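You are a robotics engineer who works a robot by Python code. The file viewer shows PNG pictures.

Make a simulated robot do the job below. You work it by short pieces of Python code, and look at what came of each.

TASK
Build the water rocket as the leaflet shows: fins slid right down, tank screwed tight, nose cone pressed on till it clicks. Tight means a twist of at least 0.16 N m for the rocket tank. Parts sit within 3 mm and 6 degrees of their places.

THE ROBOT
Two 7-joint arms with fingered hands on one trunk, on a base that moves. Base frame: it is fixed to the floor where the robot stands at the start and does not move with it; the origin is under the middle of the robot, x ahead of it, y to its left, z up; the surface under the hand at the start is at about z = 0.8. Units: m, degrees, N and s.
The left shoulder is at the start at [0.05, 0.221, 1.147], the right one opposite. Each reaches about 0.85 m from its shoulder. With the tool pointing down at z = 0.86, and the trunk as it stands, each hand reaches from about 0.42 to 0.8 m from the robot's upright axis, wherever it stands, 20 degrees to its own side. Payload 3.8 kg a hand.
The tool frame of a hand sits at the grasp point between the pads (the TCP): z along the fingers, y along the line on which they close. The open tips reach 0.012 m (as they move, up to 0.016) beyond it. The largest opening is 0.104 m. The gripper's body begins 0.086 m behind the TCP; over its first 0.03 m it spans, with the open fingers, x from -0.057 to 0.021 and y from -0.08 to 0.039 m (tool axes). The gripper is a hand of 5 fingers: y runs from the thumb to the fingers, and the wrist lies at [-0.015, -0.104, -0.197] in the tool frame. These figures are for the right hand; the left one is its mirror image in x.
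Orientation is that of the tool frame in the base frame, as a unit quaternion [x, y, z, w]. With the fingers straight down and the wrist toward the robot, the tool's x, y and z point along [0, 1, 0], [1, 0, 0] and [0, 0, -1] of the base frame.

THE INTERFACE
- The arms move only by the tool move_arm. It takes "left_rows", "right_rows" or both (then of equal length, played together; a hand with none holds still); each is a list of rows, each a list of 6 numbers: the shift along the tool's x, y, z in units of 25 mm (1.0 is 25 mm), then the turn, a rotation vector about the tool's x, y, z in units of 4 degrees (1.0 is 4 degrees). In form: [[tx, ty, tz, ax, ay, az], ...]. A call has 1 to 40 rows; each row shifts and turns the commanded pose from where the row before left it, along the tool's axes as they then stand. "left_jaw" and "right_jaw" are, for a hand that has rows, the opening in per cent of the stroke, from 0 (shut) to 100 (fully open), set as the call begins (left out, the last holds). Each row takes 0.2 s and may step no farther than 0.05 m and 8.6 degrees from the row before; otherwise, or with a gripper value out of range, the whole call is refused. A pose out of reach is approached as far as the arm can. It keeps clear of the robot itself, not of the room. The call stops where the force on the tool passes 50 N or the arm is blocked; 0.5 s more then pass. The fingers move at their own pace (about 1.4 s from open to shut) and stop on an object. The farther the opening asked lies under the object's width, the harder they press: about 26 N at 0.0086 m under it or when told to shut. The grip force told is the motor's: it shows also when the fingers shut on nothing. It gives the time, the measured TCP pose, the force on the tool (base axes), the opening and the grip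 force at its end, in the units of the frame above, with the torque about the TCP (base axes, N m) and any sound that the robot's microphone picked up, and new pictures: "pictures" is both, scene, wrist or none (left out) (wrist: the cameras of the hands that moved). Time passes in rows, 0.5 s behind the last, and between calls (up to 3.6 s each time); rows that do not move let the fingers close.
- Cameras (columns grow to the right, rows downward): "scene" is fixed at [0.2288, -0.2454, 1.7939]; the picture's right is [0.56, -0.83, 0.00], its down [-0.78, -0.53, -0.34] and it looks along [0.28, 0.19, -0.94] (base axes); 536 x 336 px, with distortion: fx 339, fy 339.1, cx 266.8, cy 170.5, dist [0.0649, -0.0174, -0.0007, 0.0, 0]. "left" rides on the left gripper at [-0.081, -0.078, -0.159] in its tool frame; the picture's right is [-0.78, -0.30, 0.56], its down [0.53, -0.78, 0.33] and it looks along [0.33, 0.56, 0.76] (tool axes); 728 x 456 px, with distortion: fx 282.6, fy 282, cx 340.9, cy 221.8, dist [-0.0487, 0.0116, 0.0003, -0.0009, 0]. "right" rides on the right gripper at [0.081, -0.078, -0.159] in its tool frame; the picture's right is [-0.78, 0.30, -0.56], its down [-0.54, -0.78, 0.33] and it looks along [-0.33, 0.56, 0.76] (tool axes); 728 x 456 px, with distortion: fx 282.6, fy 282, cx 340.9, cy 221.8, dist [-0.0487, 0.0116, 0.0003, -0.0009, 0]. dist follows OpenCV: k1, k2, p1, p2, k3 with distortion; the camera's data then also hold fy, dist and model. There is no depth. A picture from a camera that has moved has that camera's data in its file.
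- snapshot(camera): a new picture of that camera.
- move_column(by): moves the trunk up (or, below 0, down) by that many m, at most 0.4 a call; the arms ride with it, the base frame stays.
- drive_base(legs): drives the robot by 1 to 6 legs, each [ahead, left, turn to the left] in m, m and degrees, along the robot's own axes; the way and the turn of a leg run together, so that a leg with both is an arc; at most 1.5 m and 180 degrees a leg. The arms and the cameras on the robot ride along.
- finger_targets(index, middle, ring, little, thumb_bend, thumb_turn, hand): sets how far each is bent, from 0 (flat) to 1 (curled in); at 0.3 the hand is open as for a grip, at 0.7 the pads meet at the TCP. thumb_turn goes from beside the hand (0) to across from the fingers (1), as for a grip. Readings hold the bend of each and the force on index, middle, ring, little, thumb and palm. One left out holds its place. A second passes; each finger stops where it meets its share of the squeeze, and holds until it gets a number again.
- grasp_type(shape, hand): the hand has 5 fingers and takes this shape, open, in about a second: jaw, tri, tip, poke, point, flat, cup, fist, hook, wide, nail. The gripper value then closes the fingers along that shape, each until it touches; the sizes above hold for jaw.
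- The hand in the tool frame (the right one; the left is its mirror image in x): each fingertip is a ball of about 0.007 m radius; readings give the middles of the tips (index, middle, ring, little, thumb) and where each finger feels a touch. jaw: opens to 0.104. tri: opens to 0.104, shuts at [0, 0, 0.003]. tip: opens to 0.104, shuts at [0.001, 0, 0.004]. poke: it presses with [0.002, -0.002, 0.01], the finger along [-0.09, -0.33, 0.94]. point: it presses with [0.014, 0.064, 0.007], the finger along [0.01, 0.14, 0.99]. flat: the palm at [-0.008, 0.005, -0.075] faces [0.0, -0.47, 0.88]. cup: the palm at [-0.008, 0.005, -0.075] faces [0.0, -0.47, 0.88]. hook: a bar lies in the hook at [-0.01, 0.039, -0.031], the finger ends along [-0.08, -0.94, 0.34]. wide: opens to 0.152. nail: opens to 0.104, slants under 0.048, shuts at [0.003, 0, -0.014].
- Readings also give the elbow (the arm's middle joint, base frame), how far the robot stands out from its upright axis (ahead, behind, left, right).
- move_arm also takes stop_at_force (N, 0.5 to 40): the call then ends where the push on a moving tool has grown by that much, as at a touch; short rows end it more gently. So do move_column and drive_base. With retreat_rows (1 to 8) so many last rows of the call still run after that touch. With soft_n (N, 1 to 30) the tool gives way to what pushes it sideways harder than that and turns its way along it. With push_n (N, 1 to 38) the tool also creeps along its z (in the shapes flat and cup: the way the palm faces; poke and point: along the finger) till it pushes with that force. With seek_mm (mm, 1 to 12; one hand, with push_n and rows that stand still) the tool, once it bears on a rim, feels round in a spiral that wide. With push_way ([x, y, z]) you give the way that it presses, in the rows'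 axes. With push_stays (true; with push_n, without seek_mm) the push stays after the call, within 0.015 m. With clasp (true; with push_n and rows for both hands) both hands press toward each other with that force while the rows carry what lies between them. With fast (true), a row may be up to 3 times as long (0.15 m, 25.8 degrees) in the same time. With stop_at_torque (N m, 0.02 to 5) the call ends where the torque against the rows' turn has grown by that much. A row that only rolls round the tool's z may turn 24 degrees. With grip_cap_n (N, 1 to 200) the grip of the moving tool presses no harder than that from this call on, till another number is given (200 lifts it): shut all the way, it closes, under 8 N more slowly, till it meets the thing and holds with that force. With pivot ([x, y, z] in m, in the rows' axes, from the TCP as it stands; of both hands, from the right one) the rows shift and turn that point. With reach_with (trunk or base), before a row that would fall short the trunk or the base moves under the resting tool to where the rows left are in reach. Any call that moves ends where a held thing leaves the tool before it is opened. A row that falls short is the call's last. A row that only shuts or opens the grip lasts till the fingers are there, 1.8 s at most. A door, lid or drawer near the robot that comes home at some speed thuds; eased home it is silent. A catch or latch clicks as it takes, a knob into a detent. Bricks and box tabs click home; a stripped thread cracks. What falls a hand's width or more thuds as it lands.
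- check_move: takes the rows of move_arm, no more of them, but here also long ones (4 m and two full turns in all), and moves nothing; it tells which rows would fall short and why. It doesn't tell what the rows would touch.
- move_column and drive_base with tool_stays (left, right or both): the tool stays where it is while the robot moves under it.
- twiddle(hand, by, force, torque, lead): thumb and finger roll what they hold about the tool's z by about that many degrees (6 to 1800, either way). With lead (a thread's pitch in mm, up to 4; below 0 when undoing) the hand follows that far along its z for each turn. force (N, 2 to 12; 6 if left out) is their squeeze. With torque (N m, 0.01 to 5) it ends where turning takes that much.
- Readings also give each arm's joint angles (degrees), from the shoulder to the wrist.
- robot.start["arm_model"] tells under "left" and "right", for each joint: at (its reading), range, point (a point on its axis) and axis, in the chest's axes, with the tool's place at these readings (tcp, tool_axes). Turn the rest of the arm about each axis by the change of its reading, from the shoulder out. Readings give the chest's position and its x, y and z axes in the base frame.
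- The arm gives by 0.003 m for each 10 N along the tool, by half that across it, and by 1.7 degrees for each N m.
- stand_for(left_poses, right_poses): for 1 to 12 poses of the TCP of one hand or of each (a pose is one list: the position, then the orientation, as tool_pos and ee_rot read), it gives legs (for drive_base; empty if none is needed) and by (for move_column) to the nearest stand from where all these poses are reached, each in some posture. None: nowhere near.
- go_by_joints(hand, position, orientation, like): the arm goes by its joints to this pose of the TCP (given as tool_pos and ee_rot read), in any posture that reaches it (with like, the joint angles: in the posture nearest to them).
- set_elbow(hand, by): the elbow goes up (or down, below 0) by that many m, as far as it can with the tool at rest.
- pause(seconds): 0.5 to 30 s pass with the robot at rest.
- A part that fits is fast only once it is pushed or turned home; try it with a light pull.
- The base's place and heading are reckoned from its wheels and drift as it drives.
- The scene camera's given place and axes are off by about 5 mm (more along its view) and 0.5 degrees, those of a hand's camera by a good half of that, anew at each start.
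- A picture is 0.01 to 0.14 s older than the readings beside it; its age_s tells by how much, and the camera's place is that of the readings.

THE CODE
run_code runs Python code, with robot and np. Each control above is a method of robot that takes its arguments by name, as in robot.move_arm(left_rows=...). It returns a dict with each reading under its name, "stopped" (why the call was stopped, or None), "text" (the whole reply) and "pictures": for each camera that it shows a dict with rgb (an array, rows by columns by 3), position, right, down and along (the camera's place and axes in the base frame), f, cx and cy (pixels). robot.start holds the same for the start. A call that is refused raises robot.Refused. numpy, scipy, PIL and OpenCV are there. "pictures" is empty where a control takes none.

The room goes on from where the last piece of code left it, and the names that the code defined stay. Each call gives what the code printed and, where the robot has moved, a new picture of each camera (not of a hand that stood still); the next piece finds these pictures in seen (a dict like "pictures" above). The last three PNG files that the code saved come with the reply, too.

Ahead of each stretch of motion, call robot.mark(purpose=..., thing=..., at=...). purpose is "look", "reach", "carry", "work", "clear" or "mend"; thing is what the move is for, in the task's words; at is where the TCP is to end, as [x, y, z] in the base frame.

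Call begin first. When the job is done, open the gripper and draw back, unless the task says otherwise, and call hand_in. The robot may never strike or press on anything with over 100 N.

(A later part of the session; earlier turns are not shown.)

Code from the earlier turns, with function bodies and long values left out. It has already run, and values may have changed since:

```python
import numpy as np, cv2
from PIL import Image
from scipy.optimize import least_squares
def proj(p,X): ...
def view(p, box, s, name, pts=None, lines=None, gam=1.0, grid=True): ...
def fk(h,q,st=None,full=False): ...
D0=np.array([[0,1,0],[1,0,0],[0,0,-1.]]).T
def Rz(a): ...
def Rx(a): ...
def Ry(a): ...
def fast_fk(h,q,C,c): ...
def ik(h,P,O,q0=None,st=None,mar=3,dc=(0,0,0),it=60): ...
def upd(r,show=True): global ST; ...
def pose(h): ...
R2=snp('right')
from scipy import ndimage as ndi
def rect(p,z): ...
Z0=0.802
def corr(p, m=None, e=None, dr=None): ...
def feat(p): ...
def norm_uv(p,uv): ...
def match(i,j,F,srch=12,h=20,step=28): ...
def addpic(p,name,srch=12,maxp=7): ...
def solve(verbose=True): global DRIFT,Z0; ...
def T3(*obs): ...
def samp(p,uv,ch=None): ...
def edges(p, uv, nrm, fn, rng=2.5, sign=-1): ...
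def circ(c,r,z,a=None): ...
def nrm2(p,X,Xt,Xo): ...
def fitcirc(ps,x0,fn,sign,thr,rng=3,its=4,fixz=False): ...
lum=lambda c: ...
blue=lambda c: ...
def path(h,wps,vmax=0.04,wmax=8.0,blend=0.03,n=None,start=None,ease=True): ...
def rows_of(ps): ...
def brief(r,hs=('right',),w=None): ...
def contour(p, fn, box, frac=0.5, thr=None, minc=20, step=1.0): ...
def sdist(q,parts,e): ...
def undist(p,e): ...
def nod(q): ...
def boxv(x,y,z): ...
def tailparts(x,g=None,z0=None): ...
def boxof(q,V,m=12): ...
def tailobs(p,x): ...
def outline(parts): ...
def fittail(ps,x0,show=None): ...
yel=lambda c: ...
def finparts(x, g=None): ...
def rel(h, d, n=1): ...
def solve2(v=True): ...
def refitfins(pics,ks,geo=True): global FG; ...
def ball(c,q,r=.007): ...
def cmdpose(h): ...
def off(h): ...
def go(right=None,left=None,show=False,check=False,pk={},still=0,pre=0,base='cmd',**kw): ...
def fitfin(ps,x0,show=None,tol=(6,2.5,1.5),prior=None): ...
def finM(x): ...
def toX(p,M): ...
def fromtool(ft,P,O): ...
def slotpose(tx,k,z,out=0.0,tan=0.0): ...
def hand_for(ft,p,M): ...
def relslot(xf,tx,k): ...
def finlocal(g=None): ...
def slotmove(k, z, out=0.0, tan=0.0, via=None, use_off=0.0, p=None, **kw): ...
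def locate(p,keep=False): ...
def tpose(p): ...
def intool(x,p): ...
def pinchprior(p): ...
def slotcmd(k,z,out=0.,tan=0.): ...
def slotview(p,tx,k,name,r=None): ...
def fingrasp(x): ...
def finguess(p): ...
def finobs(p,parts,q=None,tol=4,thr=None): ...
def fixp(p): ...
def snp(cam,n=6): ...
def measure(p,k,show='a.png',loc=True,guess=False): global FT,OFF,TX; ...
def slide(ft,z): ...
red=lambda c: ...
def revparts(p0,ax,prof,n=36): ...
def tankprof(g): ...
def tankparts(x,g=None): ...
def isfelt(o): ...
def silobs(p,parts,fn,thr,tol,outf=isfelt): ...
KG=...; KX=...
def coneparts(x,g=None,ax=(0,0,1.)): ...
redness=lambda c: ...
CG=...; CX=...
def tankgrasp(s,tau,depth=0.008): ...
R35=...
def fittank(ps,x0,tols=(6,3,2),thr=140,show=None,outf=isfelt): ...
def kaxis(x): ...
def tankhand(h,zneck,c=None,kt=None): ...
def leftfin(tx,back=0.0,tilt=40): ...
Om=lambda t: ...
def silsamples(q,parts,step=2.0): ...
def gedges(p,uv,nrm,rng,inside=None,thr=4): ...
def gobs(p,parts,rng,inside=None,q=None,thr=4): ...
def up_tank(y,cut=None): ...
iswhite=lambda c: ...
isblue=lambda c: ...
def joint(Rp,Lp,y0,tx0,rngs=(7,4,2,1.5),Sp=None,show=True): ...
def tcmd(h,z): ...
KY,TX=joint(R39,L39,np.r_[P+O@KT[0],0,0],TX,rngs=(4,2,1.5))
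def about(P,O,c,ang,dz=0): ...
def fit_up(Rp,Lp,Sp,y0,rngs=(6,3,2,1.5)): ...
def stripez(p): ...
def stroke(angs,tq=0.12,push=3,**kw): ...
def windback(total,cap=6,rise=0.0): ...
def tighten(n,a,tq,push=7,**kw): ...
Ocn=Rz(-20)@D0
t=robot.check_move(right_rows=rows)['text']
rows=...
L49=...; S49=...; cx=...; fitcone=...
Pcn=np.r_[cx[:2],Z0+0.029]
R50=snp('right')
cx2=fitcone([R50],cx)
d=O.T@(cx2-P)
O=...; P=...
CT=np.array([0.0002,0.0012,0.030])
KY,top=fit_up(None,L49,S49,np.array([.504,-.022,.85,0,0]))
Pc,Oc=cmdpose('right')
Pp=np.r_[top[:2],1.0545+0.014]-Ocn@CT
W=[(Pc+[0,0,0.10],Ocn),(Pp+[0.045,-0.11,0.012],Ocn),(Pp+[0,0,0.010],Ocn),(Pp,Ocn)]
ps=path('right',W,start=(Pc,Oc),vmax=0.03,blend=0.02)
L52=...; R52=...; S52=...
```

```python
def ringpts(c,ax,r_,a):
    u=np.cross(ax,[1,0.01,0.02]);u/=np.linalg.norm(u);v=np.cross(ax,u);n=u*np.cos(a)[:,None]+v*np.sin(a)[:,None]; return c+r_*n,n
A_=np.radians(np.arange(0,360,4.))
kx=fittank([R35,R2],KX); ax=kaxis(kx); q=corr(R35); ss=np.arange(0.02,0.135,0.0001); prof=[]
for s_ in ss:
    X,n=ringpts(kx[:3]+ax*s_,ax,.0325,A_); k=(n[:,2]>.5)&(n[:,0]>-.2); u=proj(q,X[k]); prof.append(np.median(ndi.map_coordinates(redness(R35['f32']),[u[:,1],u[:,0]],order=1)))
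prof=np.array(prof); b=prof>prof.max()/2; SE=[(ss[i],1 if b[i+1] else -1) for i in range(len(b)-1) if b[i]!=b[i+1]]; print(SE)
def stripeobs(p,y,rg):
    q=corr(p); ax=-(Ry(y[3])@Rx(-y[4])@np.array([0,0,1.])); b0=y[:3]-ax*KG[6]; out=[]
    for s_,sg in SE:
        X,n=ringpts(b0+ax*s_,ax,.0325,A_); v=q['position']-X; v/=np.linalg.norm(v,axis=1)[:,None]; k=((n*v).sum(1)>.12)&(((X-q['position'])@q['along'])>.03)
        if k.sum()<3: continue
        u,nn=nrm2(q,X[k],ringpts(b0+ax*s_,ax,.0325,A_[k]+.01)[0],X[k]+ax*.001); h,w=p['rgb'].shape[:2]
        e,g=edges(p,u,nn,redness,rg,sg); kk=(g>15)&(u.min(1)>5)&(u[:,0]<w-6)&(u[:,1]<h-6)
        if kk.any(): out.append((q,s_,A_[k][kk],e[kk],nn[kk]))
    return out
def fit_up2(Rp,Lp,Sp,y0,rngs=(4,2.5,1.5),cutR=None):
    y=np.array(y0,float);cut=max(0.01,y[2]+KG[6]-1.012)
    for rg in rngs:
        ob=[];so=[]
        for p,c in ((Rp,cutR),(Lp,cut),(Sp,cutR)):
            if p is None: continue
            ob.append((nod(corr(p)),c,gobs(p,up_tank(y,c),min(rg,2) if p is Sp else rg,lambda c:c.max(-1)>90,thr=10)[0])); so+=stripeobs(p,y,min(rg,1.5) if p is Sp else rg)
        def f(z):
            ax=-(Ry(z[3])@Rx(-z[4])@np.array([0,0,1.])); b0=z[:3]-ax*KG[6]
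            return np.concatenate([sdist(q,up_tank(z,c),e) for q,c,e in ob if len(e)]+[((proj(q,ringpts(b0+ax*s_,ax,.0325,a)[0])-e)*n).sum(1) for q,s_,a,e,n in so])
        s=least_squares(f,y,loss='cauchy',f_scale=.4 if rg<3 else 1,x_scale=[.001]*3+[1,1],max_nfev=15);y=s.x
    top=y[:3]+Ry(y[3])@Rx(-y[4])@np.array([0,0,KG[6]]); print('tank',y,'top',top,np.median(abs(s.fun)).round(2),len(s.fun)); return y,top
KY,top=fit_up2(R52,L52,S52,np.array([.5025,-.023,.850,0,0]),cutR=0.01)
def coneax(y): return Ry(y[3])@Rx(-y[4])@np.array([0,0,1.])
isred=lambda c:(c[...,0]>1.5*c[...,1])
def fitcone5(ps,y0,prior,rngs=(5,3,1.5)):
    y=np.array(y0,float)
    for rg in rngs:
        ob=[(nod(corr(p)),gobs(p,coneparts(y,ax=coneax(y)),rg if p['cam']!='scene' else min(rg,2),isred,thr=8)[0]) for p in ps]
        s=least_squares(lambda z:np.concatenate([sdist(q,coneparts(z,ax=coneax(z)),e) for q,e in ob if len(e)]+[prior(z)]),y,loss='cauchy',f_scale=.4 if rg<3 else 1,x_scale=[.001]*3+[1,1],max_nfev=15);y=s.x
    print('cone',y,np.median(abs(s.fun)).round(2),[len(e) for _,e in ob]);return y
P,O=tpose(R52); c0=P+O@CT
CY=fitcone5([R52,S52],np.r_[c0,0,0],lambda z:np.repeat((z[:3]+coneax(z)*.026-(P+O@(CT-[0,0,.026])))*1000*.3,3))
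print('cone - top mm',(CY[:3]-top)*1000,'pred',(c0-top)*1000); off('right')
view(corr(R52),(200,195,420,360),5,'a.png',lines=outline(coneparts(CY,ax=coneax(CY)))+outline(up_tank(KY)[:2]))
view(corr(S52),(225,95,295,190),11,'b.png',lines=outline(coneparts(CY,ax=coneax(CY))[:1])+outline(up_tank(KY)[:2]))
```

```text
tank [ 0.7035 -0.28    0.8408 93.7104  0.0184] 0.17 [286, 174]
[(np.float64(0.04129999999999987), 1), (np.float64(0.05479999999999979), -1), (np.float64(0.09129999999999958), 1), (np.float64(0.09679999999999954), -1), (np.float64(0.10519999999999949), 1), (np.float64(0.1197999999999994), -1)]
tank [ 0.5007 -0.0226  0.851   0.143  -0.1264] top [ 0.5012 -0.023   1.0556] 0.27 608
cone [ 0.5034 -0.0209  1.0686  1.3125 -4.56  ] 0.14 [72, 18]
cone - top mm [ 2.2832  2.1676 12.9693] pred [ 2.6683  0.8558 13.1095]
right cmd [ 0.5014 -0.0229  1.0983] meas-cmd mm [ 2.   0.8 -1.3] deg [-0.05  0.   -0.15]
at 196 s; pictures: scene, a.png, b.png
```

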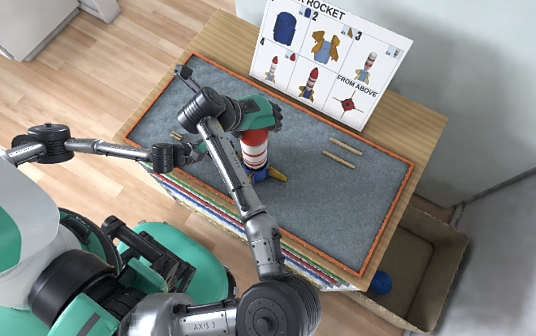

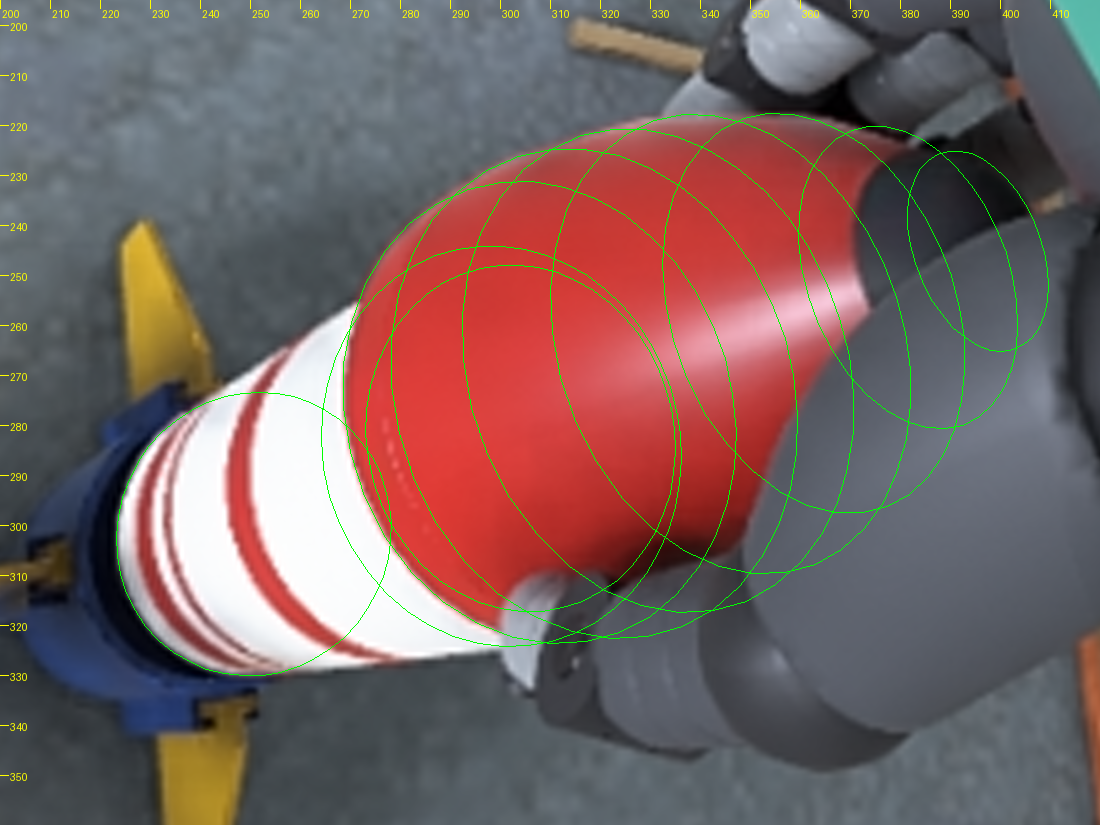

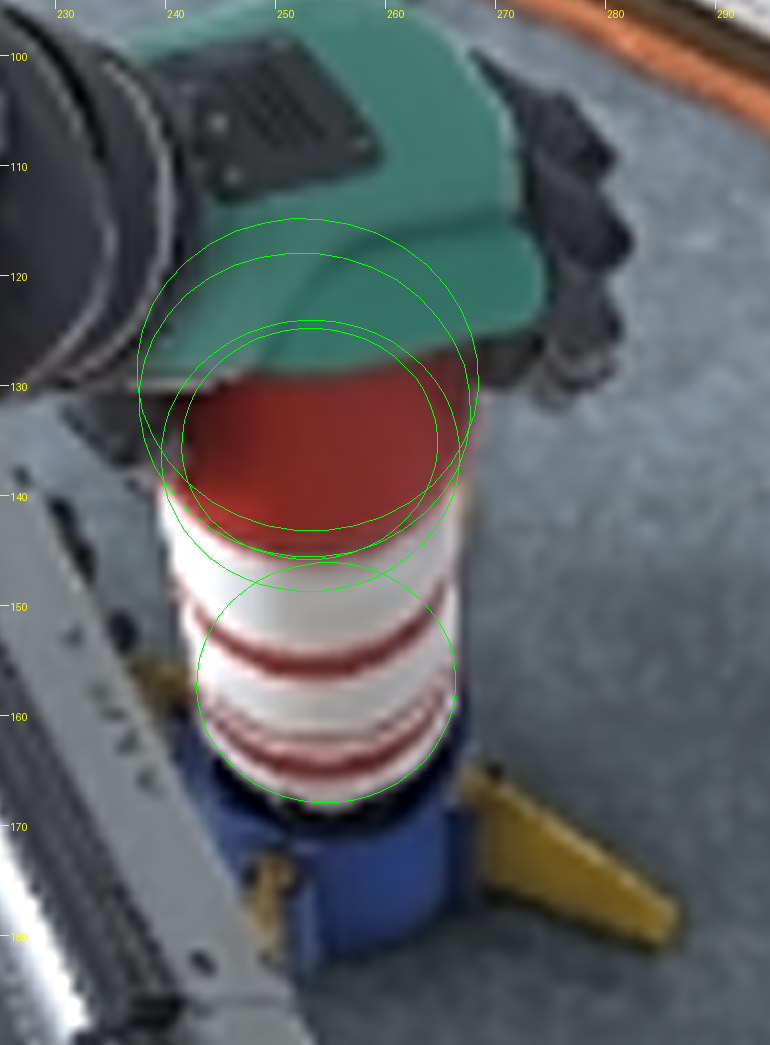

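```python
Pc,Oc=cmdpose('right'); d=np.array([-0.0020,-0.0008,0])
robot.mark(purpose='work',thing='nose cone',at=list(Pc+d+[0,0,-0.032]))
r=go(right=[(Pc+d+[0,0,-0.006],Oc),(Pc+d+[0,0,-0.042],Oc)],pk=dict(vmax=0.003,blend=0),stop_at_force=5); brief(r,['left'])
R53=snp('right');S53=snp('scene');locate(R53); P,O=tpose(R53); print('cone base - top',(P+O@CT-top)*1000)
view(corr(R53),(200,195,420,360),5,'a.png',lines=[circ(P+O@CT,.0354,(P+O@CT)[2])]+outline(up_tank(KY)[1:2]))
```

```text
t 199.1 stopped: stopped in row 13 (right hand): the force on the tool changed by as much as was asked; the commanded pose now lies on the row's line, as far along as the tool got ["right joints allow a turn about the tool's z of: [120.0, -220.0]", 'heard: snap', "stopped in row 13 (right hand): the force on the tool changed by as much as was asked; the commanded pose now lies on the row's line, as far along as the tool got"]
right P [ 0.4997 -0.0238  1.0721] yaw -20.1 z [-0.004 -0.001 -1.   ] F [0.1, 1.4, 1.3] T [0.01, 0.03, -0.02] w 0.0601 g 14.2 ff [7.9, 5.3, 0.0, 0.1, 13.5, 0.0] q [136.7, 50.5, -112.3, 117.7, 78.5, -83.0, 85.3] err_mm [ 0.3 -0.1 15.8] deg [-0.   0.2 -0.2]
t 199.1 stopped: stopped in row 13 (right hand): the force on the tool changed by as much as was asked; the commanded pose now lies on the row's line, as far along as the tool got ["right joints allow a turn about the tool's z of: [120.0, -220.0]", 'heard: snap', "stopped in row 13 (right hand): the force on the tool changed by as much as was asked; the commanded pose now lies on the row's line, as far along as the tool got"]
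left P [0.4862 0.048  0.8457] yaw 16.2 z [ 0.18  -0.615 -0.768] F [0.3, -0.5, -0.4] T [0.03, -0.03, 0.01] w 0.0 g 11.8 ff [5.5, 5.8, 0.0, 0.0, 11.5, 0.0] q [43.3, 21.0, -65.1, 110.0, 3.6, -67.8, 103.9]
e [-0.37  0.4   0.12  0.06  0.03  0.02] n 254 med 0.08
cone base - top [ -0.2757  -0.6831 -13.2634]
at 199 s; pictures: scene, right, a.png
```

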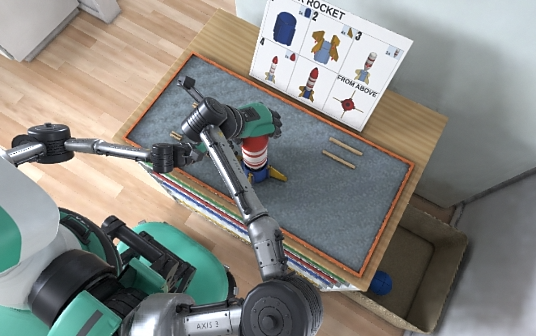

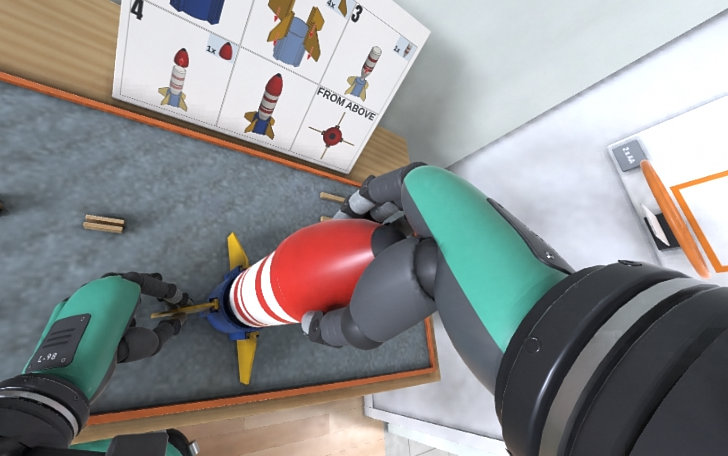

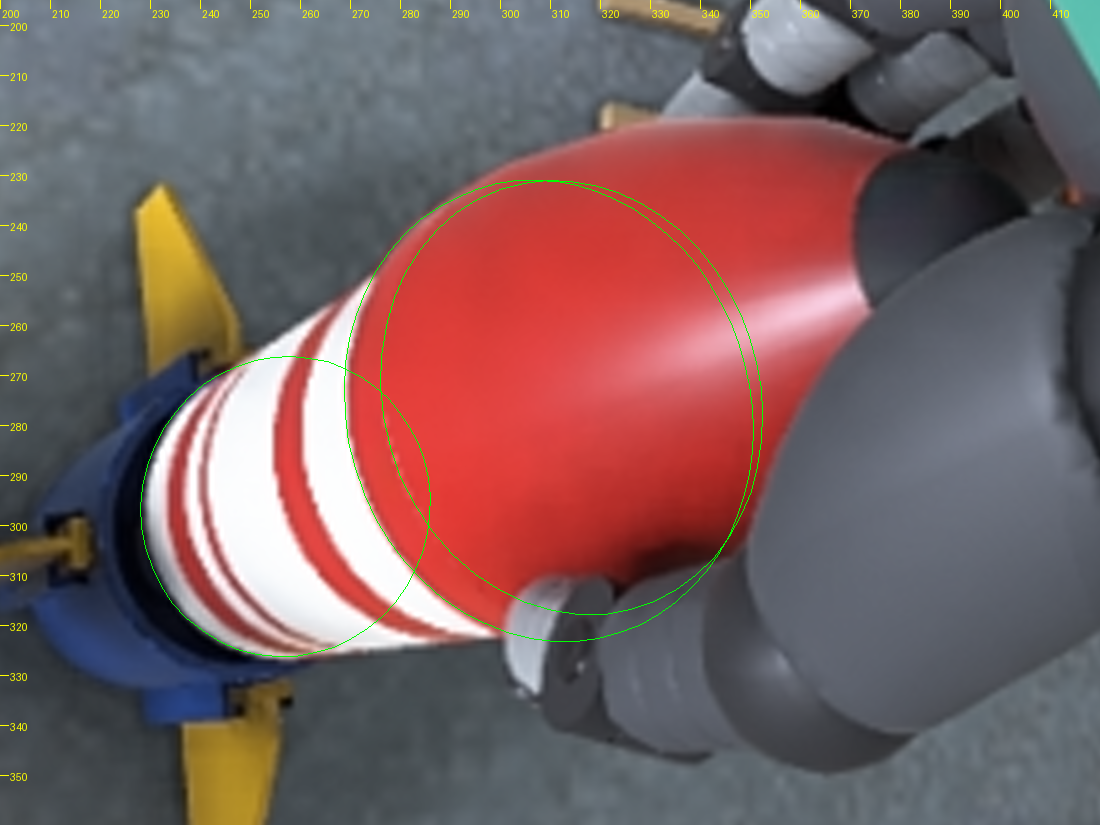

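```python
r=upd(robot.move_arm(right_rows=[[0]*6]*5,push_n=12),False);brief(r,['right','left'])
R54=snp('right');locate(R54); P,O=tpose(R54); print('cone base - top',(P+O@CT-top)*1000)
d=np.abs(R54['f32']-R53['f32']); Image.fromarray(np.clip(d*3,0,255).astype(np.uint8)).crop((200,195,420,360)).resize((880,660)).save('a.png')
view(R35,(140,0,250,135),8,'b.png')
```

```text
t 200.3 stopped: None ["right joints allow a turn about the tool's z of: [120.0, -220.0]"]
right P [ 0.4997 -0.024   1.0693] yaw -20.0 z [ 0.002  0.001 -1.   ] F [1.1, 1.5, 10.6] T [-0.02, 0.06, 0.02] w 0.0599 g 13.9 ff [8.8, 5.6, 0.0, 0.0, 14.3, 0.1] q [136.4, 50.8, -112.3, 118.0, 77.8, -82.8, 85.5]
left P [0.4857 0.0483 0.8457] yaw 16.2 z [ 0.18  -0.615 -0.768] F [0.8, -1.1, 0.0] T [0.02, -0.02, -0.01] w 0.0 g 12.0 ff [5.8, 5.6, 0.1, 0.0, 11.4, 0.0] q [43.3, 20.9, -65.1, 109.9, 3.5, -67.7, 103.9]
e [-0.13  0.44 -0.86  0.05  0.07 -0.03] n 258 med 0.08
cone base - top [ -0.2438  -0.2844 -14.2939]
at 200 s; pictures: scene, a.png, b.png
```

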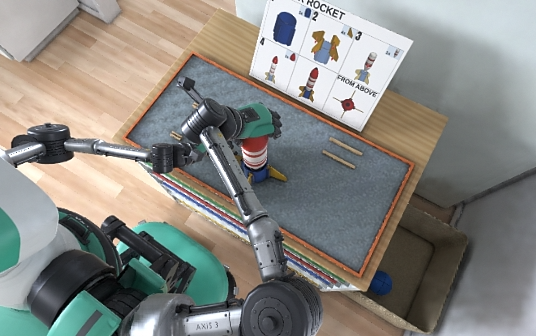

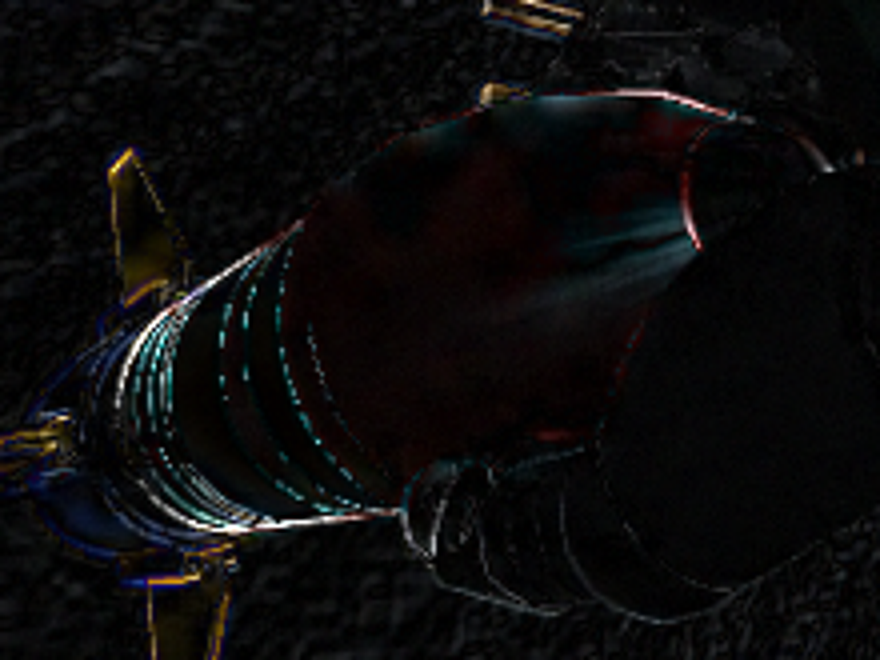

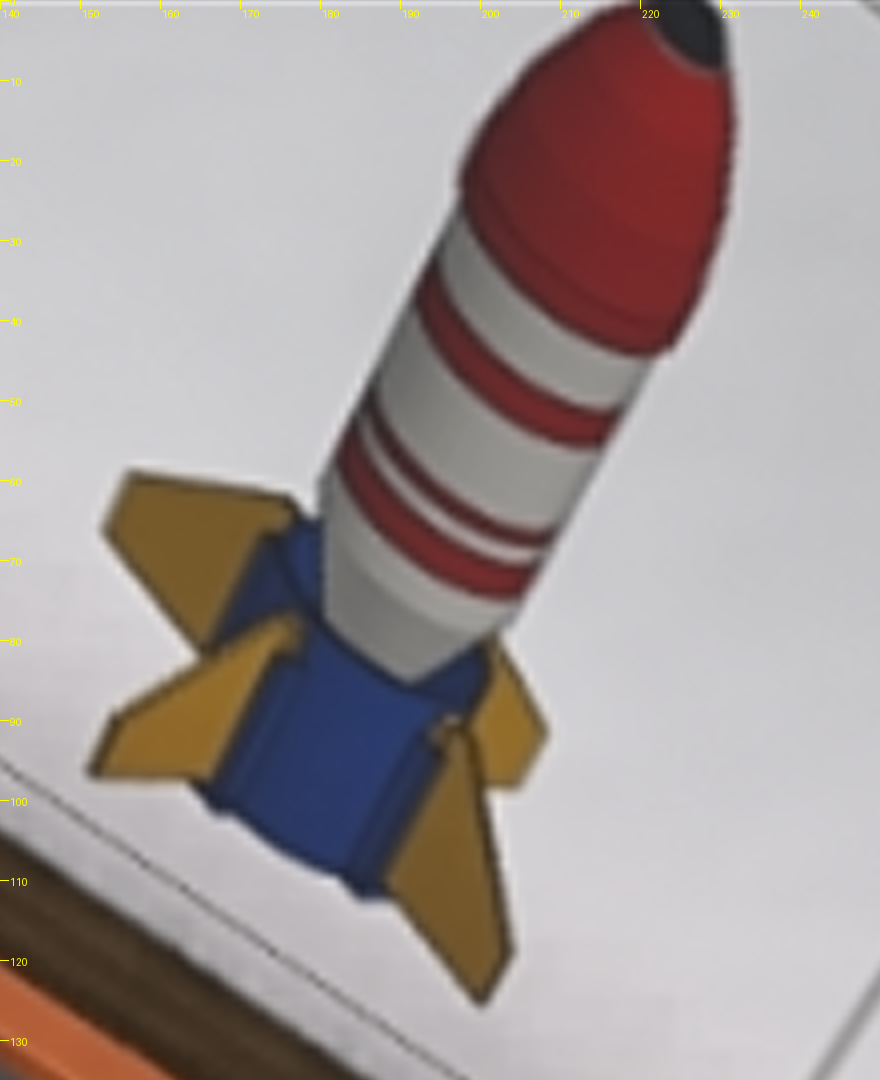

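```python
Pc,Oc=off('right')
r=go(right=[(np.r_[Pc[:2],1.0740],Oc)],pk=dict(vmax=0.002),still=2); brief(r,['left']); print([l for l in r['text'].split('\n') if 'mean' in l])
R55=snp('right');L55=snp('left');locate(R55);locate(L55); P,O=tpose(R55); print('cone base - old top',(P+O@CT-top)*1000)
K2,top2=fit_up2(R55,L55,None,KY,cutR=0.02); print('overlap',(P+O@CT-top2)*1000)
```

```text
right cmd [ 0.4995 -0.0238  1.0645] meas-cmd mm [ 0.2 -0.2  4.8] deg [ 0.07 -0.21  0.03]
t 202.2 stopped: None ["right joints allow a turn about the tool's z of: [120.0, -220.0]"]
right P [ 0.5    -0.0236  1.0733] yaw -20.2 z [-0.004 -0.001 -1.   ] F [-0.2, 1.0, -3.6] T [0.05, -0.03, -0.03] w 0.0609 g 14.0 ff [7.7, 4.4, 0.0, 0.0, 11.7, 0.0] q [136.5, 50.8, -111.8, 117.8, 78.4, -83.4, 85.1] err_mm [ 0.5  0.2 -0.7] deg [-0.   0.1 -0.2]
t 202.2 stopped: None ["right joints allow a turn about the tool's z of: [120.0, -220.0]"]
left P [0.4863 0.0484 0.8468] yaw 16.2 z [ 0.18  -0.615 -0.768] F [-0.6, -0.7, 1.6] T [-0.03, 0.01, 0.0] w 0.0 g 12.5 ff [5.6, 5.8, 0.0, 0.0, 11.6, 0.1] q [43.4, 21.0, -65.1, 110.1, 3.6, -67.8, 103.9]
['left_mean force: [0.11, -0.73, 2.01]', 'right_mean force: [0.13, 0.65, -3.96]']
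e [-0.87  0.53 -0.13  0.01  0.07  0.07] n 256 med 0.07
e [ 1.59 -0.87  0.98  0.03  0.01  0.12] n 229 med 0.07
cone base - old top [ -0.4856  -1.8772 -11.6189]
tank [ 0.5    -0.0232  0.8522  0.0245 -0.4433] top [ 0.5001 -0.0247  1.0567] 0.23 504
overlap [  0.5546  -0.1794 -12.7492]
at 202 s; pictures: scene
```

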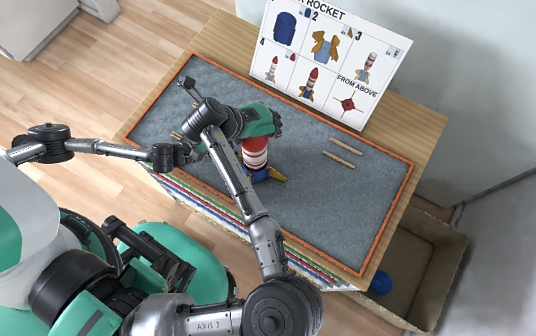

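```python
Pc,Oc=cmdpose('right')
r=go(right=[(Pc+[0,0,-0.0028],Oc)],pk=dict(vmax=0.002)); brief(r,['left'])
Pc,Oc=cmdpose('right'); Plc,Olc=cmdpose('left')
WR=[(Pc+[0,0,0.06],Oc),(np.array([0.50,-0.10,1.165]),Oc),(np.array([0.50,-0.22,1.15]),Oc)]
WL=[(Plc-Olc[:,2]*0.07,Olc),(Plc-Olc[:,2]*0.12+[-0.02,0.05,0.04],Olc)]
rr=rows_of(path('right',WR,start=(Pc,Oc),vmax=0.025,blend=0.015)); t=robot.check_move(right_rows=rr,left_rows=rows_of(path('left',WL,start=(Plc,Olc),n=len(rr))))['text'];print(t)
if t.startswith('every row') and abs(r['right_wrist_force'][2])<3:
    robot.mark(purpose='clear',thing='water rocket',at=[0.50,-0.22,1.15])
    r=go(right=WR,left=WL,right_jaw=100,left_jaw=45,pre=3,pk=dict(vmax=0.025,blend=0.015))
    R56=snp('right');L56=snp('left');S56=snp('scene')
```

```text
t 203.1 stopped: None ["right joints allow a turn about the tool's z of: [120.0, -220.0]"]
right P [ 0.5001 -0.0225  1.0717] yaw -20.0 z [-0.002 -0.001 -1.   ] F [-1.2, 1.2, -3.0] T [0.0, 0.01, 0.01] w 0.0609 g 13.8 ff [7.8, 4.5, 0.1, 0.0, 12.1, 0.0] q [136.4, 50.8, -111.8, 117.8, 78.3, -83.3, 85.1] err_mm [0.5 1.4 0.5] deg [ 0.1 -0.   0.1]
t 203.1 stopped: None ["right joints allow a turn about the tool's z of: [120.0, -220.0]"]
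left P [0.4854 0.0495 0.8457] yaw 16.2 z [ 0.179 -0.614 -0.769] F [-0.1, -0.2, 2.3] T [0.03, -0.01, -0.01] w 0.0 g 11.7 ff [5.6, 5.8, 0.0, 0.1, 11.6, 0.0] q [43.3, 21.0, -65.1, 110.0, 3.6, -67.8, 103.9]
every row is in reach
left fingertips at the last pose, as now bent (base frame): [[0.45, 0.164, 0.98], [0.447, 0.177, 0.969], [0.424, 0.23, 1.012], [0.418, 0.241, 1.008], [0.436, 0.168, 0.976]]
right fingertips at the last pose, as now bent (base frame): [[0.538, -0.227, 1.146], [0.531, -0.243, 1.146], [0.519, -0.257, 1.15], [0.517, -0.272, 1.162], [0.464, -0.206, 1.147]]
at 203 s; pictures: scene
```

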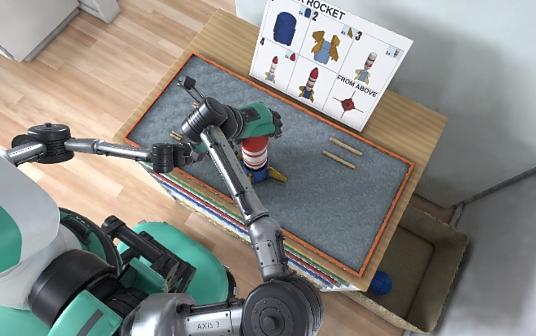

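```python
Pc,Oc=cmdpose('right')
r=go(right=[(Pc+[0,0,-0.002],Oc)],pk=dict(vmax=0.002),still=2); brief(r,['left']); print([l for l in r['text'].split('\n') if 'mean' in l])
if -1.5<r['right_mean force'][2]<5:
    Pc,Oc=cmdpose('right'); WR[0]=(Pc+[0,0,0.062],Oc)
    robot.mark(purpose='clear',thing='water rocket',at=[0.50,-0.22,1.15])
    r=go(right=WR,left=WL,right_jaw=100,left_jaw=45,pre=3,pk=dict(vmax=0.025,blend=0.015))
    R56=snp('right');L56=snp('left');S56=snp('scene')
```

```text
t 204.4 stopped: None ["right joints allow a turn about the tool's z of: [120.0, -220.0]"]
right P [ 0.4997 -0.0237  1.0714] yaw -20.0 z [ 0.  0. -1.] F [-0.8, 1.1, 3.5] T [0.02, 0.02, 0.0] w 0.0612 g 14.3 ff [8.6, 4.7, 0.0, 0.0, 13.5, 0.0] q [136.2, 50.8, -111.8, 117.9, 78.0, -83.2, 85.3] err_mm [0.1 0.1 1.9] deg [ 0.  -0.1 -0. ]
t 204.4 stopped: None ["right joints allow a turn about the tool's z of: [120.0, -220.0]"]
left P [0.485  0.0497 0.8458] yaw 16.3 z [ 0.181 -0.615 -0.768] F [-0.7, -0.4, 0.1] T [0.02, 0.01, -0.03] w 0.0 g 11.8 ff [6.0, 5.3, 0.0, 0.0, 11.2, 0.0] q [43.3, 21.0, -65.1, 110.0, 3.6, -67.8, 103.9]
['left_mean force: [0.31, -0.02, 0.18]', 'right_mean force: [0.01, 1.25, 4.05]']
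t 213.5 stopped: None ["left joints allow a turn about the tool's z of: [60.0, -80.0]", "right joints allow a turn about the tool's z of: [100.0, -130.0]"]
right P [ 0.5011 -0.2196  1.1489] yaw -20.0 z [-0.003  0.    -1.   ] F [0.2, -0.6, 0.2] T [0.03, 0.01, 0.0] w 0.0951 g 0.0 ff [0.1, 0.0, 0.0, 0.0, 0.0, 0.1] q [142.6, 74.7, -107.9, 107.0, 79.8, -87.7, 49.3] err_mm [ 1.1  0.4 -1.1] deg [ 0.   0.1 -0. ]
left P [0.4473 0.1721 0.9779] yaw 16.1 z [ 0.178 -0.614 -0.769] F [0.5, -0.1, 0.0] T [-0.01, 0.0, -0.04] w 0.0461 g 0.0 ff [0.0, 0.1, 0.0, 0.0, 0.0, 0.0] q [44.8, 43.5, -46.4, 138.3, 27.4, -79.5, 98.5] err_mm [2.7 0.2 0.2] deg [ 0.  -0.  -0.2]
at 216 s; pictures: scene, right, left
```

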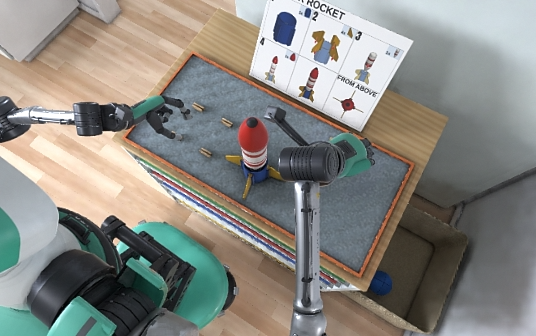

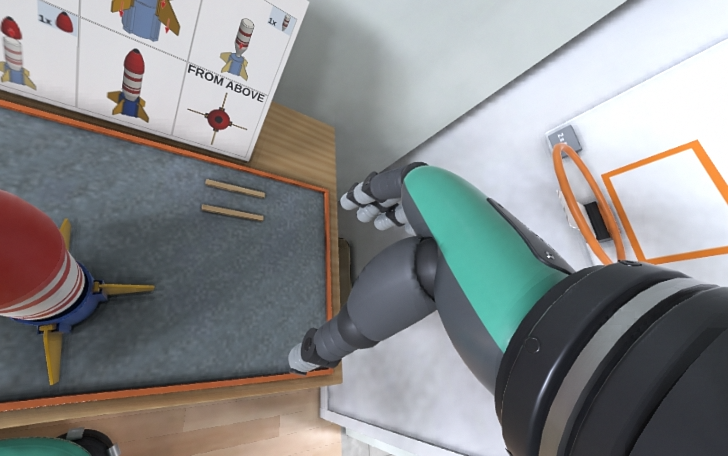

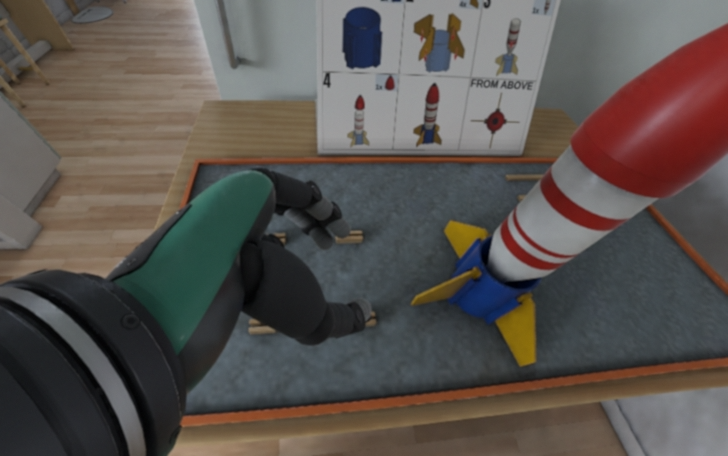

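```python
S56=snp('scene',12);L56=snp('left',12);R56=snp('right',12)
locate(L56);locate(R56)
K3,top3=fit_up2(R56,L56,S56,KY,cutR=0.02)
tx=np.r_[K3[:2],9.]
def ftail(ps,tx):
    for rg in (4,2.5,1.5):
        ob=[(nod(corr(p)),gobs(p,tailparts(tx),rg,isblue,thr=6)[0]) for p in ps]
        s=least_squares(lambda z:np.concatenate([sdist(q,tailparts(z),e) for q,e in ob if len(e)]),tx,loss='cauchy',f_scale=.4,x_scale=[.001,.001,1]);tx=s.x
    print('tail',tx,np.median(abs(s.fun)).round(2),[len(e) for _,e in ob]);return tx
tx=ftail([L56,R56,S56],tx)
FF=[]
for k in range(4):
    p0,M0=slotpose(tx,k,0.0072); x0=toX(p0,M0)
    pr=lambda y:np.repeat(np.r_[(M0.T@(y[:3]-p0))[:2]*1000/1.0,y[4]/1.,y[5]/1.]*.3,4)
    x=fitfin([R56,L56,S56],x0,tol=(6,3,1.5),prior=pr); relslot(x,tx,k); FF.append(x)
ol=sum([outline(finparts(x)) for x in FF],[])+outline(tailparts(tx)[1:])
view(corr(L56),(400,205,560,380),6.5,'a.png',gam=.6,lines=ol)
view(corr(R56),(0,205,170,395),6,'b.png',gam=.6,lines=ol)
view(corr(S56),(215,110,295,205),11,'c.png',lines=ol)
```

```text
e [ 1.44  0.46  0.99  0.21 -0.02  0.05] n 270 med 0.09
e [-0.4  -0.73  1.92 -0.08  0.2  -0.09] n 310 med 0.08
tank [ 0.4987 -0.0232  0.8514  0.3521 -0.0215] top [ 0.4999 -0.0233  1.056 ] 0.31 490
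tail [ 0.4999 -0.0231 12.928 ] 0.29 [59, 49, 15]
fin [ 0.5348 -0.0143  0.8166 13.747  -0.1732  0.4875] sd [0.2  0.18 0.23 0.23 0.17 0.3 ] med 0.05 [57, 74, 0]
rail foot: out -0.82 tan 0.70 height 8.1 mm; yaw 0.8 lean -0.2 pitch 0.5 deg
fin [  0.4914   0.0127   0.8156 101.0894   0.6096   0.011 ] sd [0.43 0.4  1.18 0.38 0.25 0.47] med 0.05 [0, 80, 28]
rail foot: out -0.08 tan 0.26 height 7.2 mm; yaw -1.8 lean 0.6 pitch 0.0 deg
fin [   0.4641   -0.0315    0.8167 -166.4662    0.0672    0.7037] sd [0.12 0.09 0.12 0.11 0.06 0.16] med 0.07 [111, 130, 29]
rail foot: out -0.06 tan 0.27 height 8.2 mm; yaw 0.6 lean 0.1 pitch 0.7 deg
fin [  0.5081  -0.0588   0.8133 -75.8936  -0.6418   0.0697] sd [0.18 0.28 0.55 0.2  0.1  0.26] med 0.1 [113, 21, 16]
rail foot: out -0.18 tan -0.03 height 4.8 mm; yaw 1.2 lean -0.6 pitch 0.1 deg
at 223 s; pictures: a.png, b.png, c.png
```

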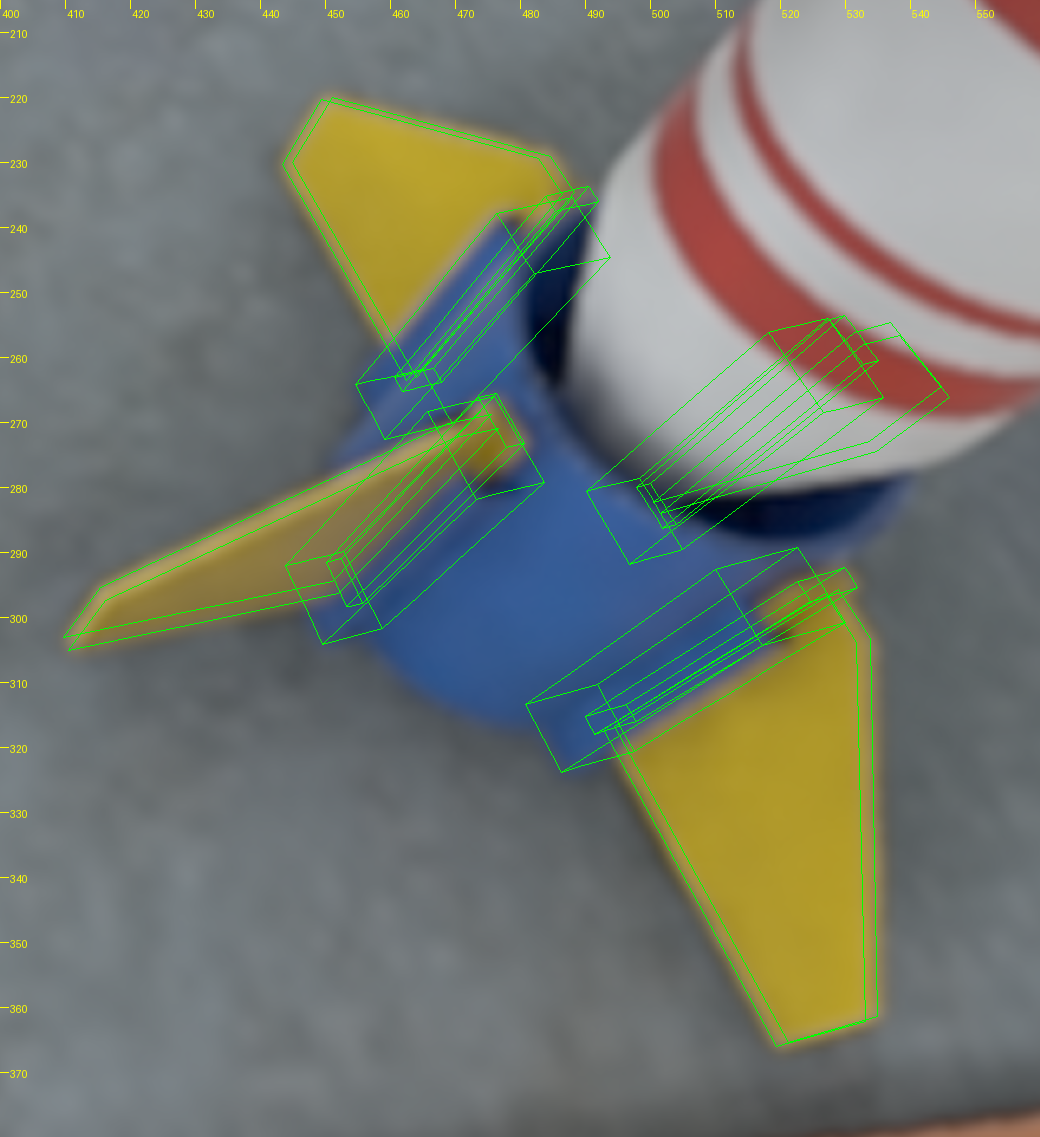

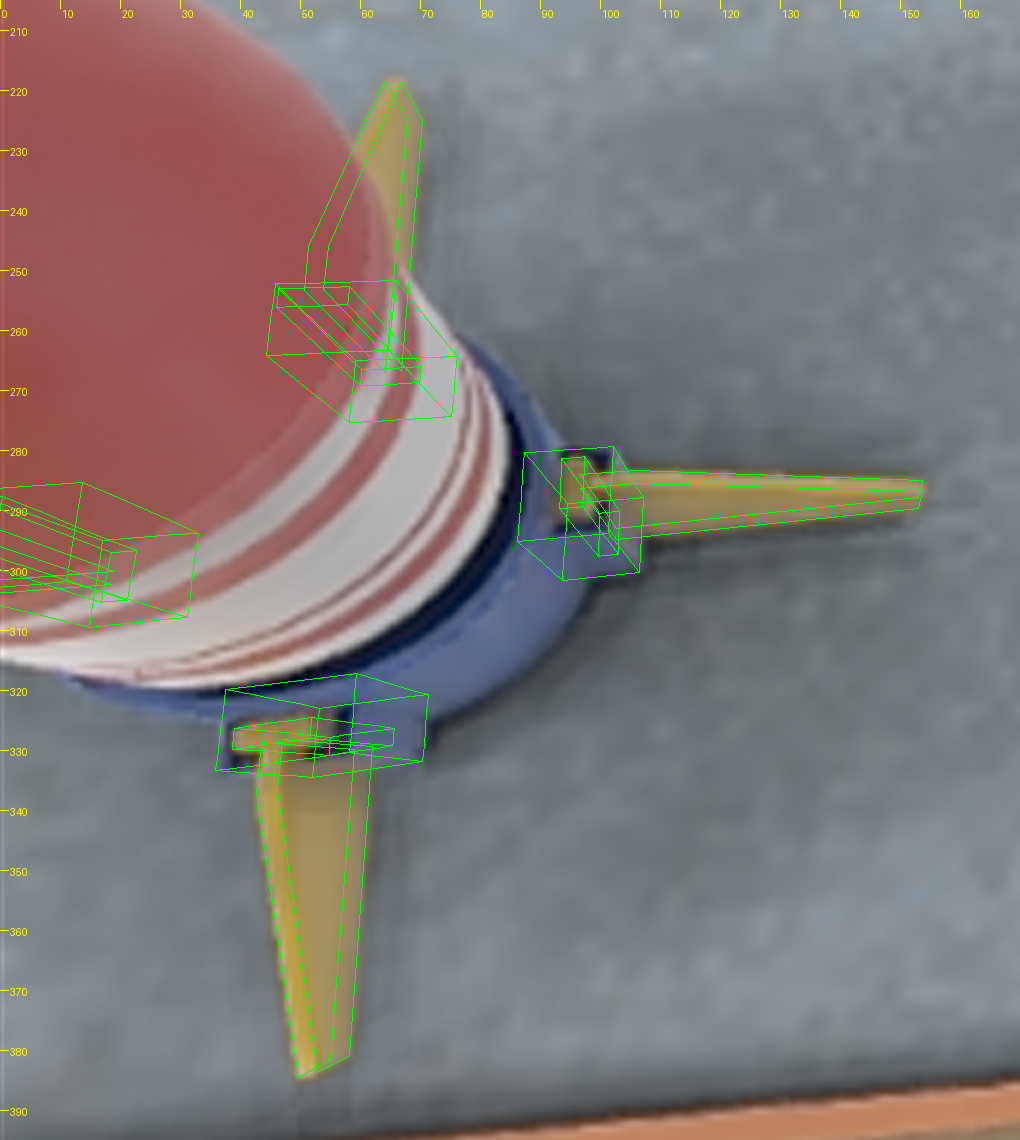

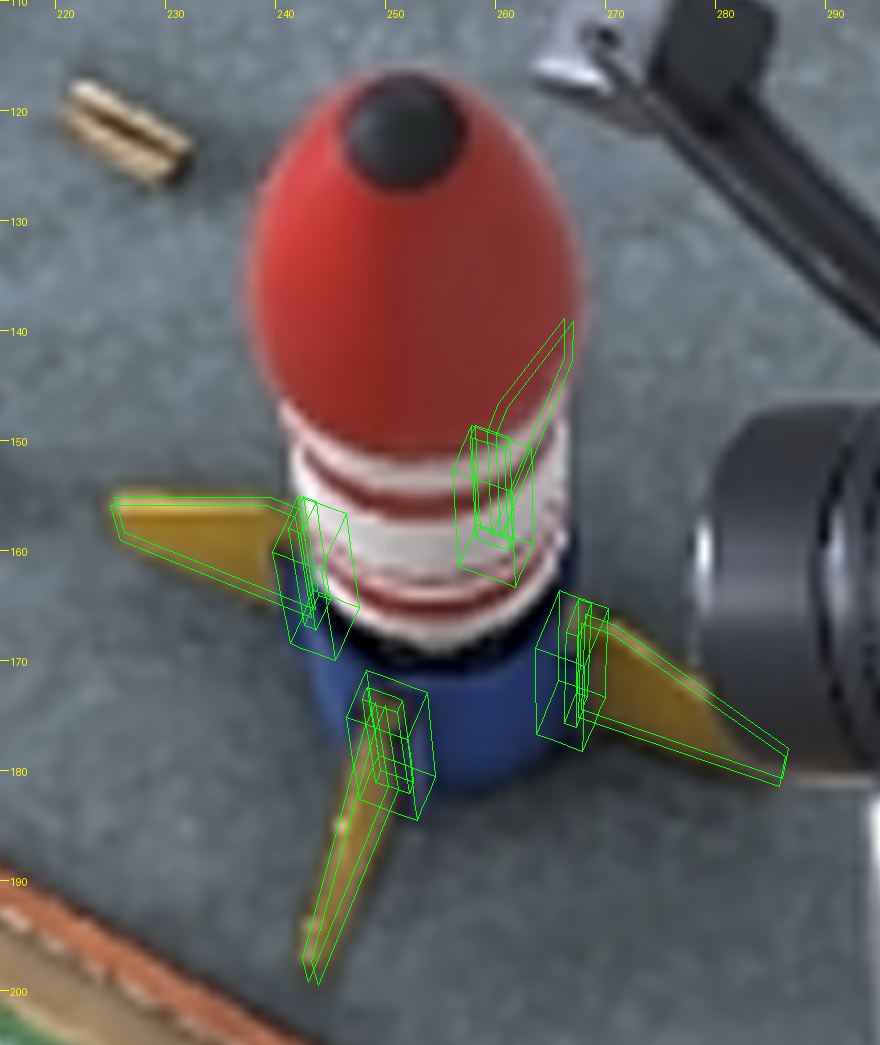

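```python
from PIL import Image
for cam in ("scene","left","right"):
    r = robot.snapshot(camera=cam)
    p = r["pictures"][cam]
    im = Image.fromarray(np.asarray(p["rgb"]).astype("uint8"))
    im = im.resize((im.width*2, im.height*2), Image.LANCZOS)
    im.save(f"final_{cam}.png")
    print(cam, r["text"][:300])
```

```text
scene taken
left taken
right taken
at 226 s; pictures: final_scene.png, final_left.png, final_right.png
```

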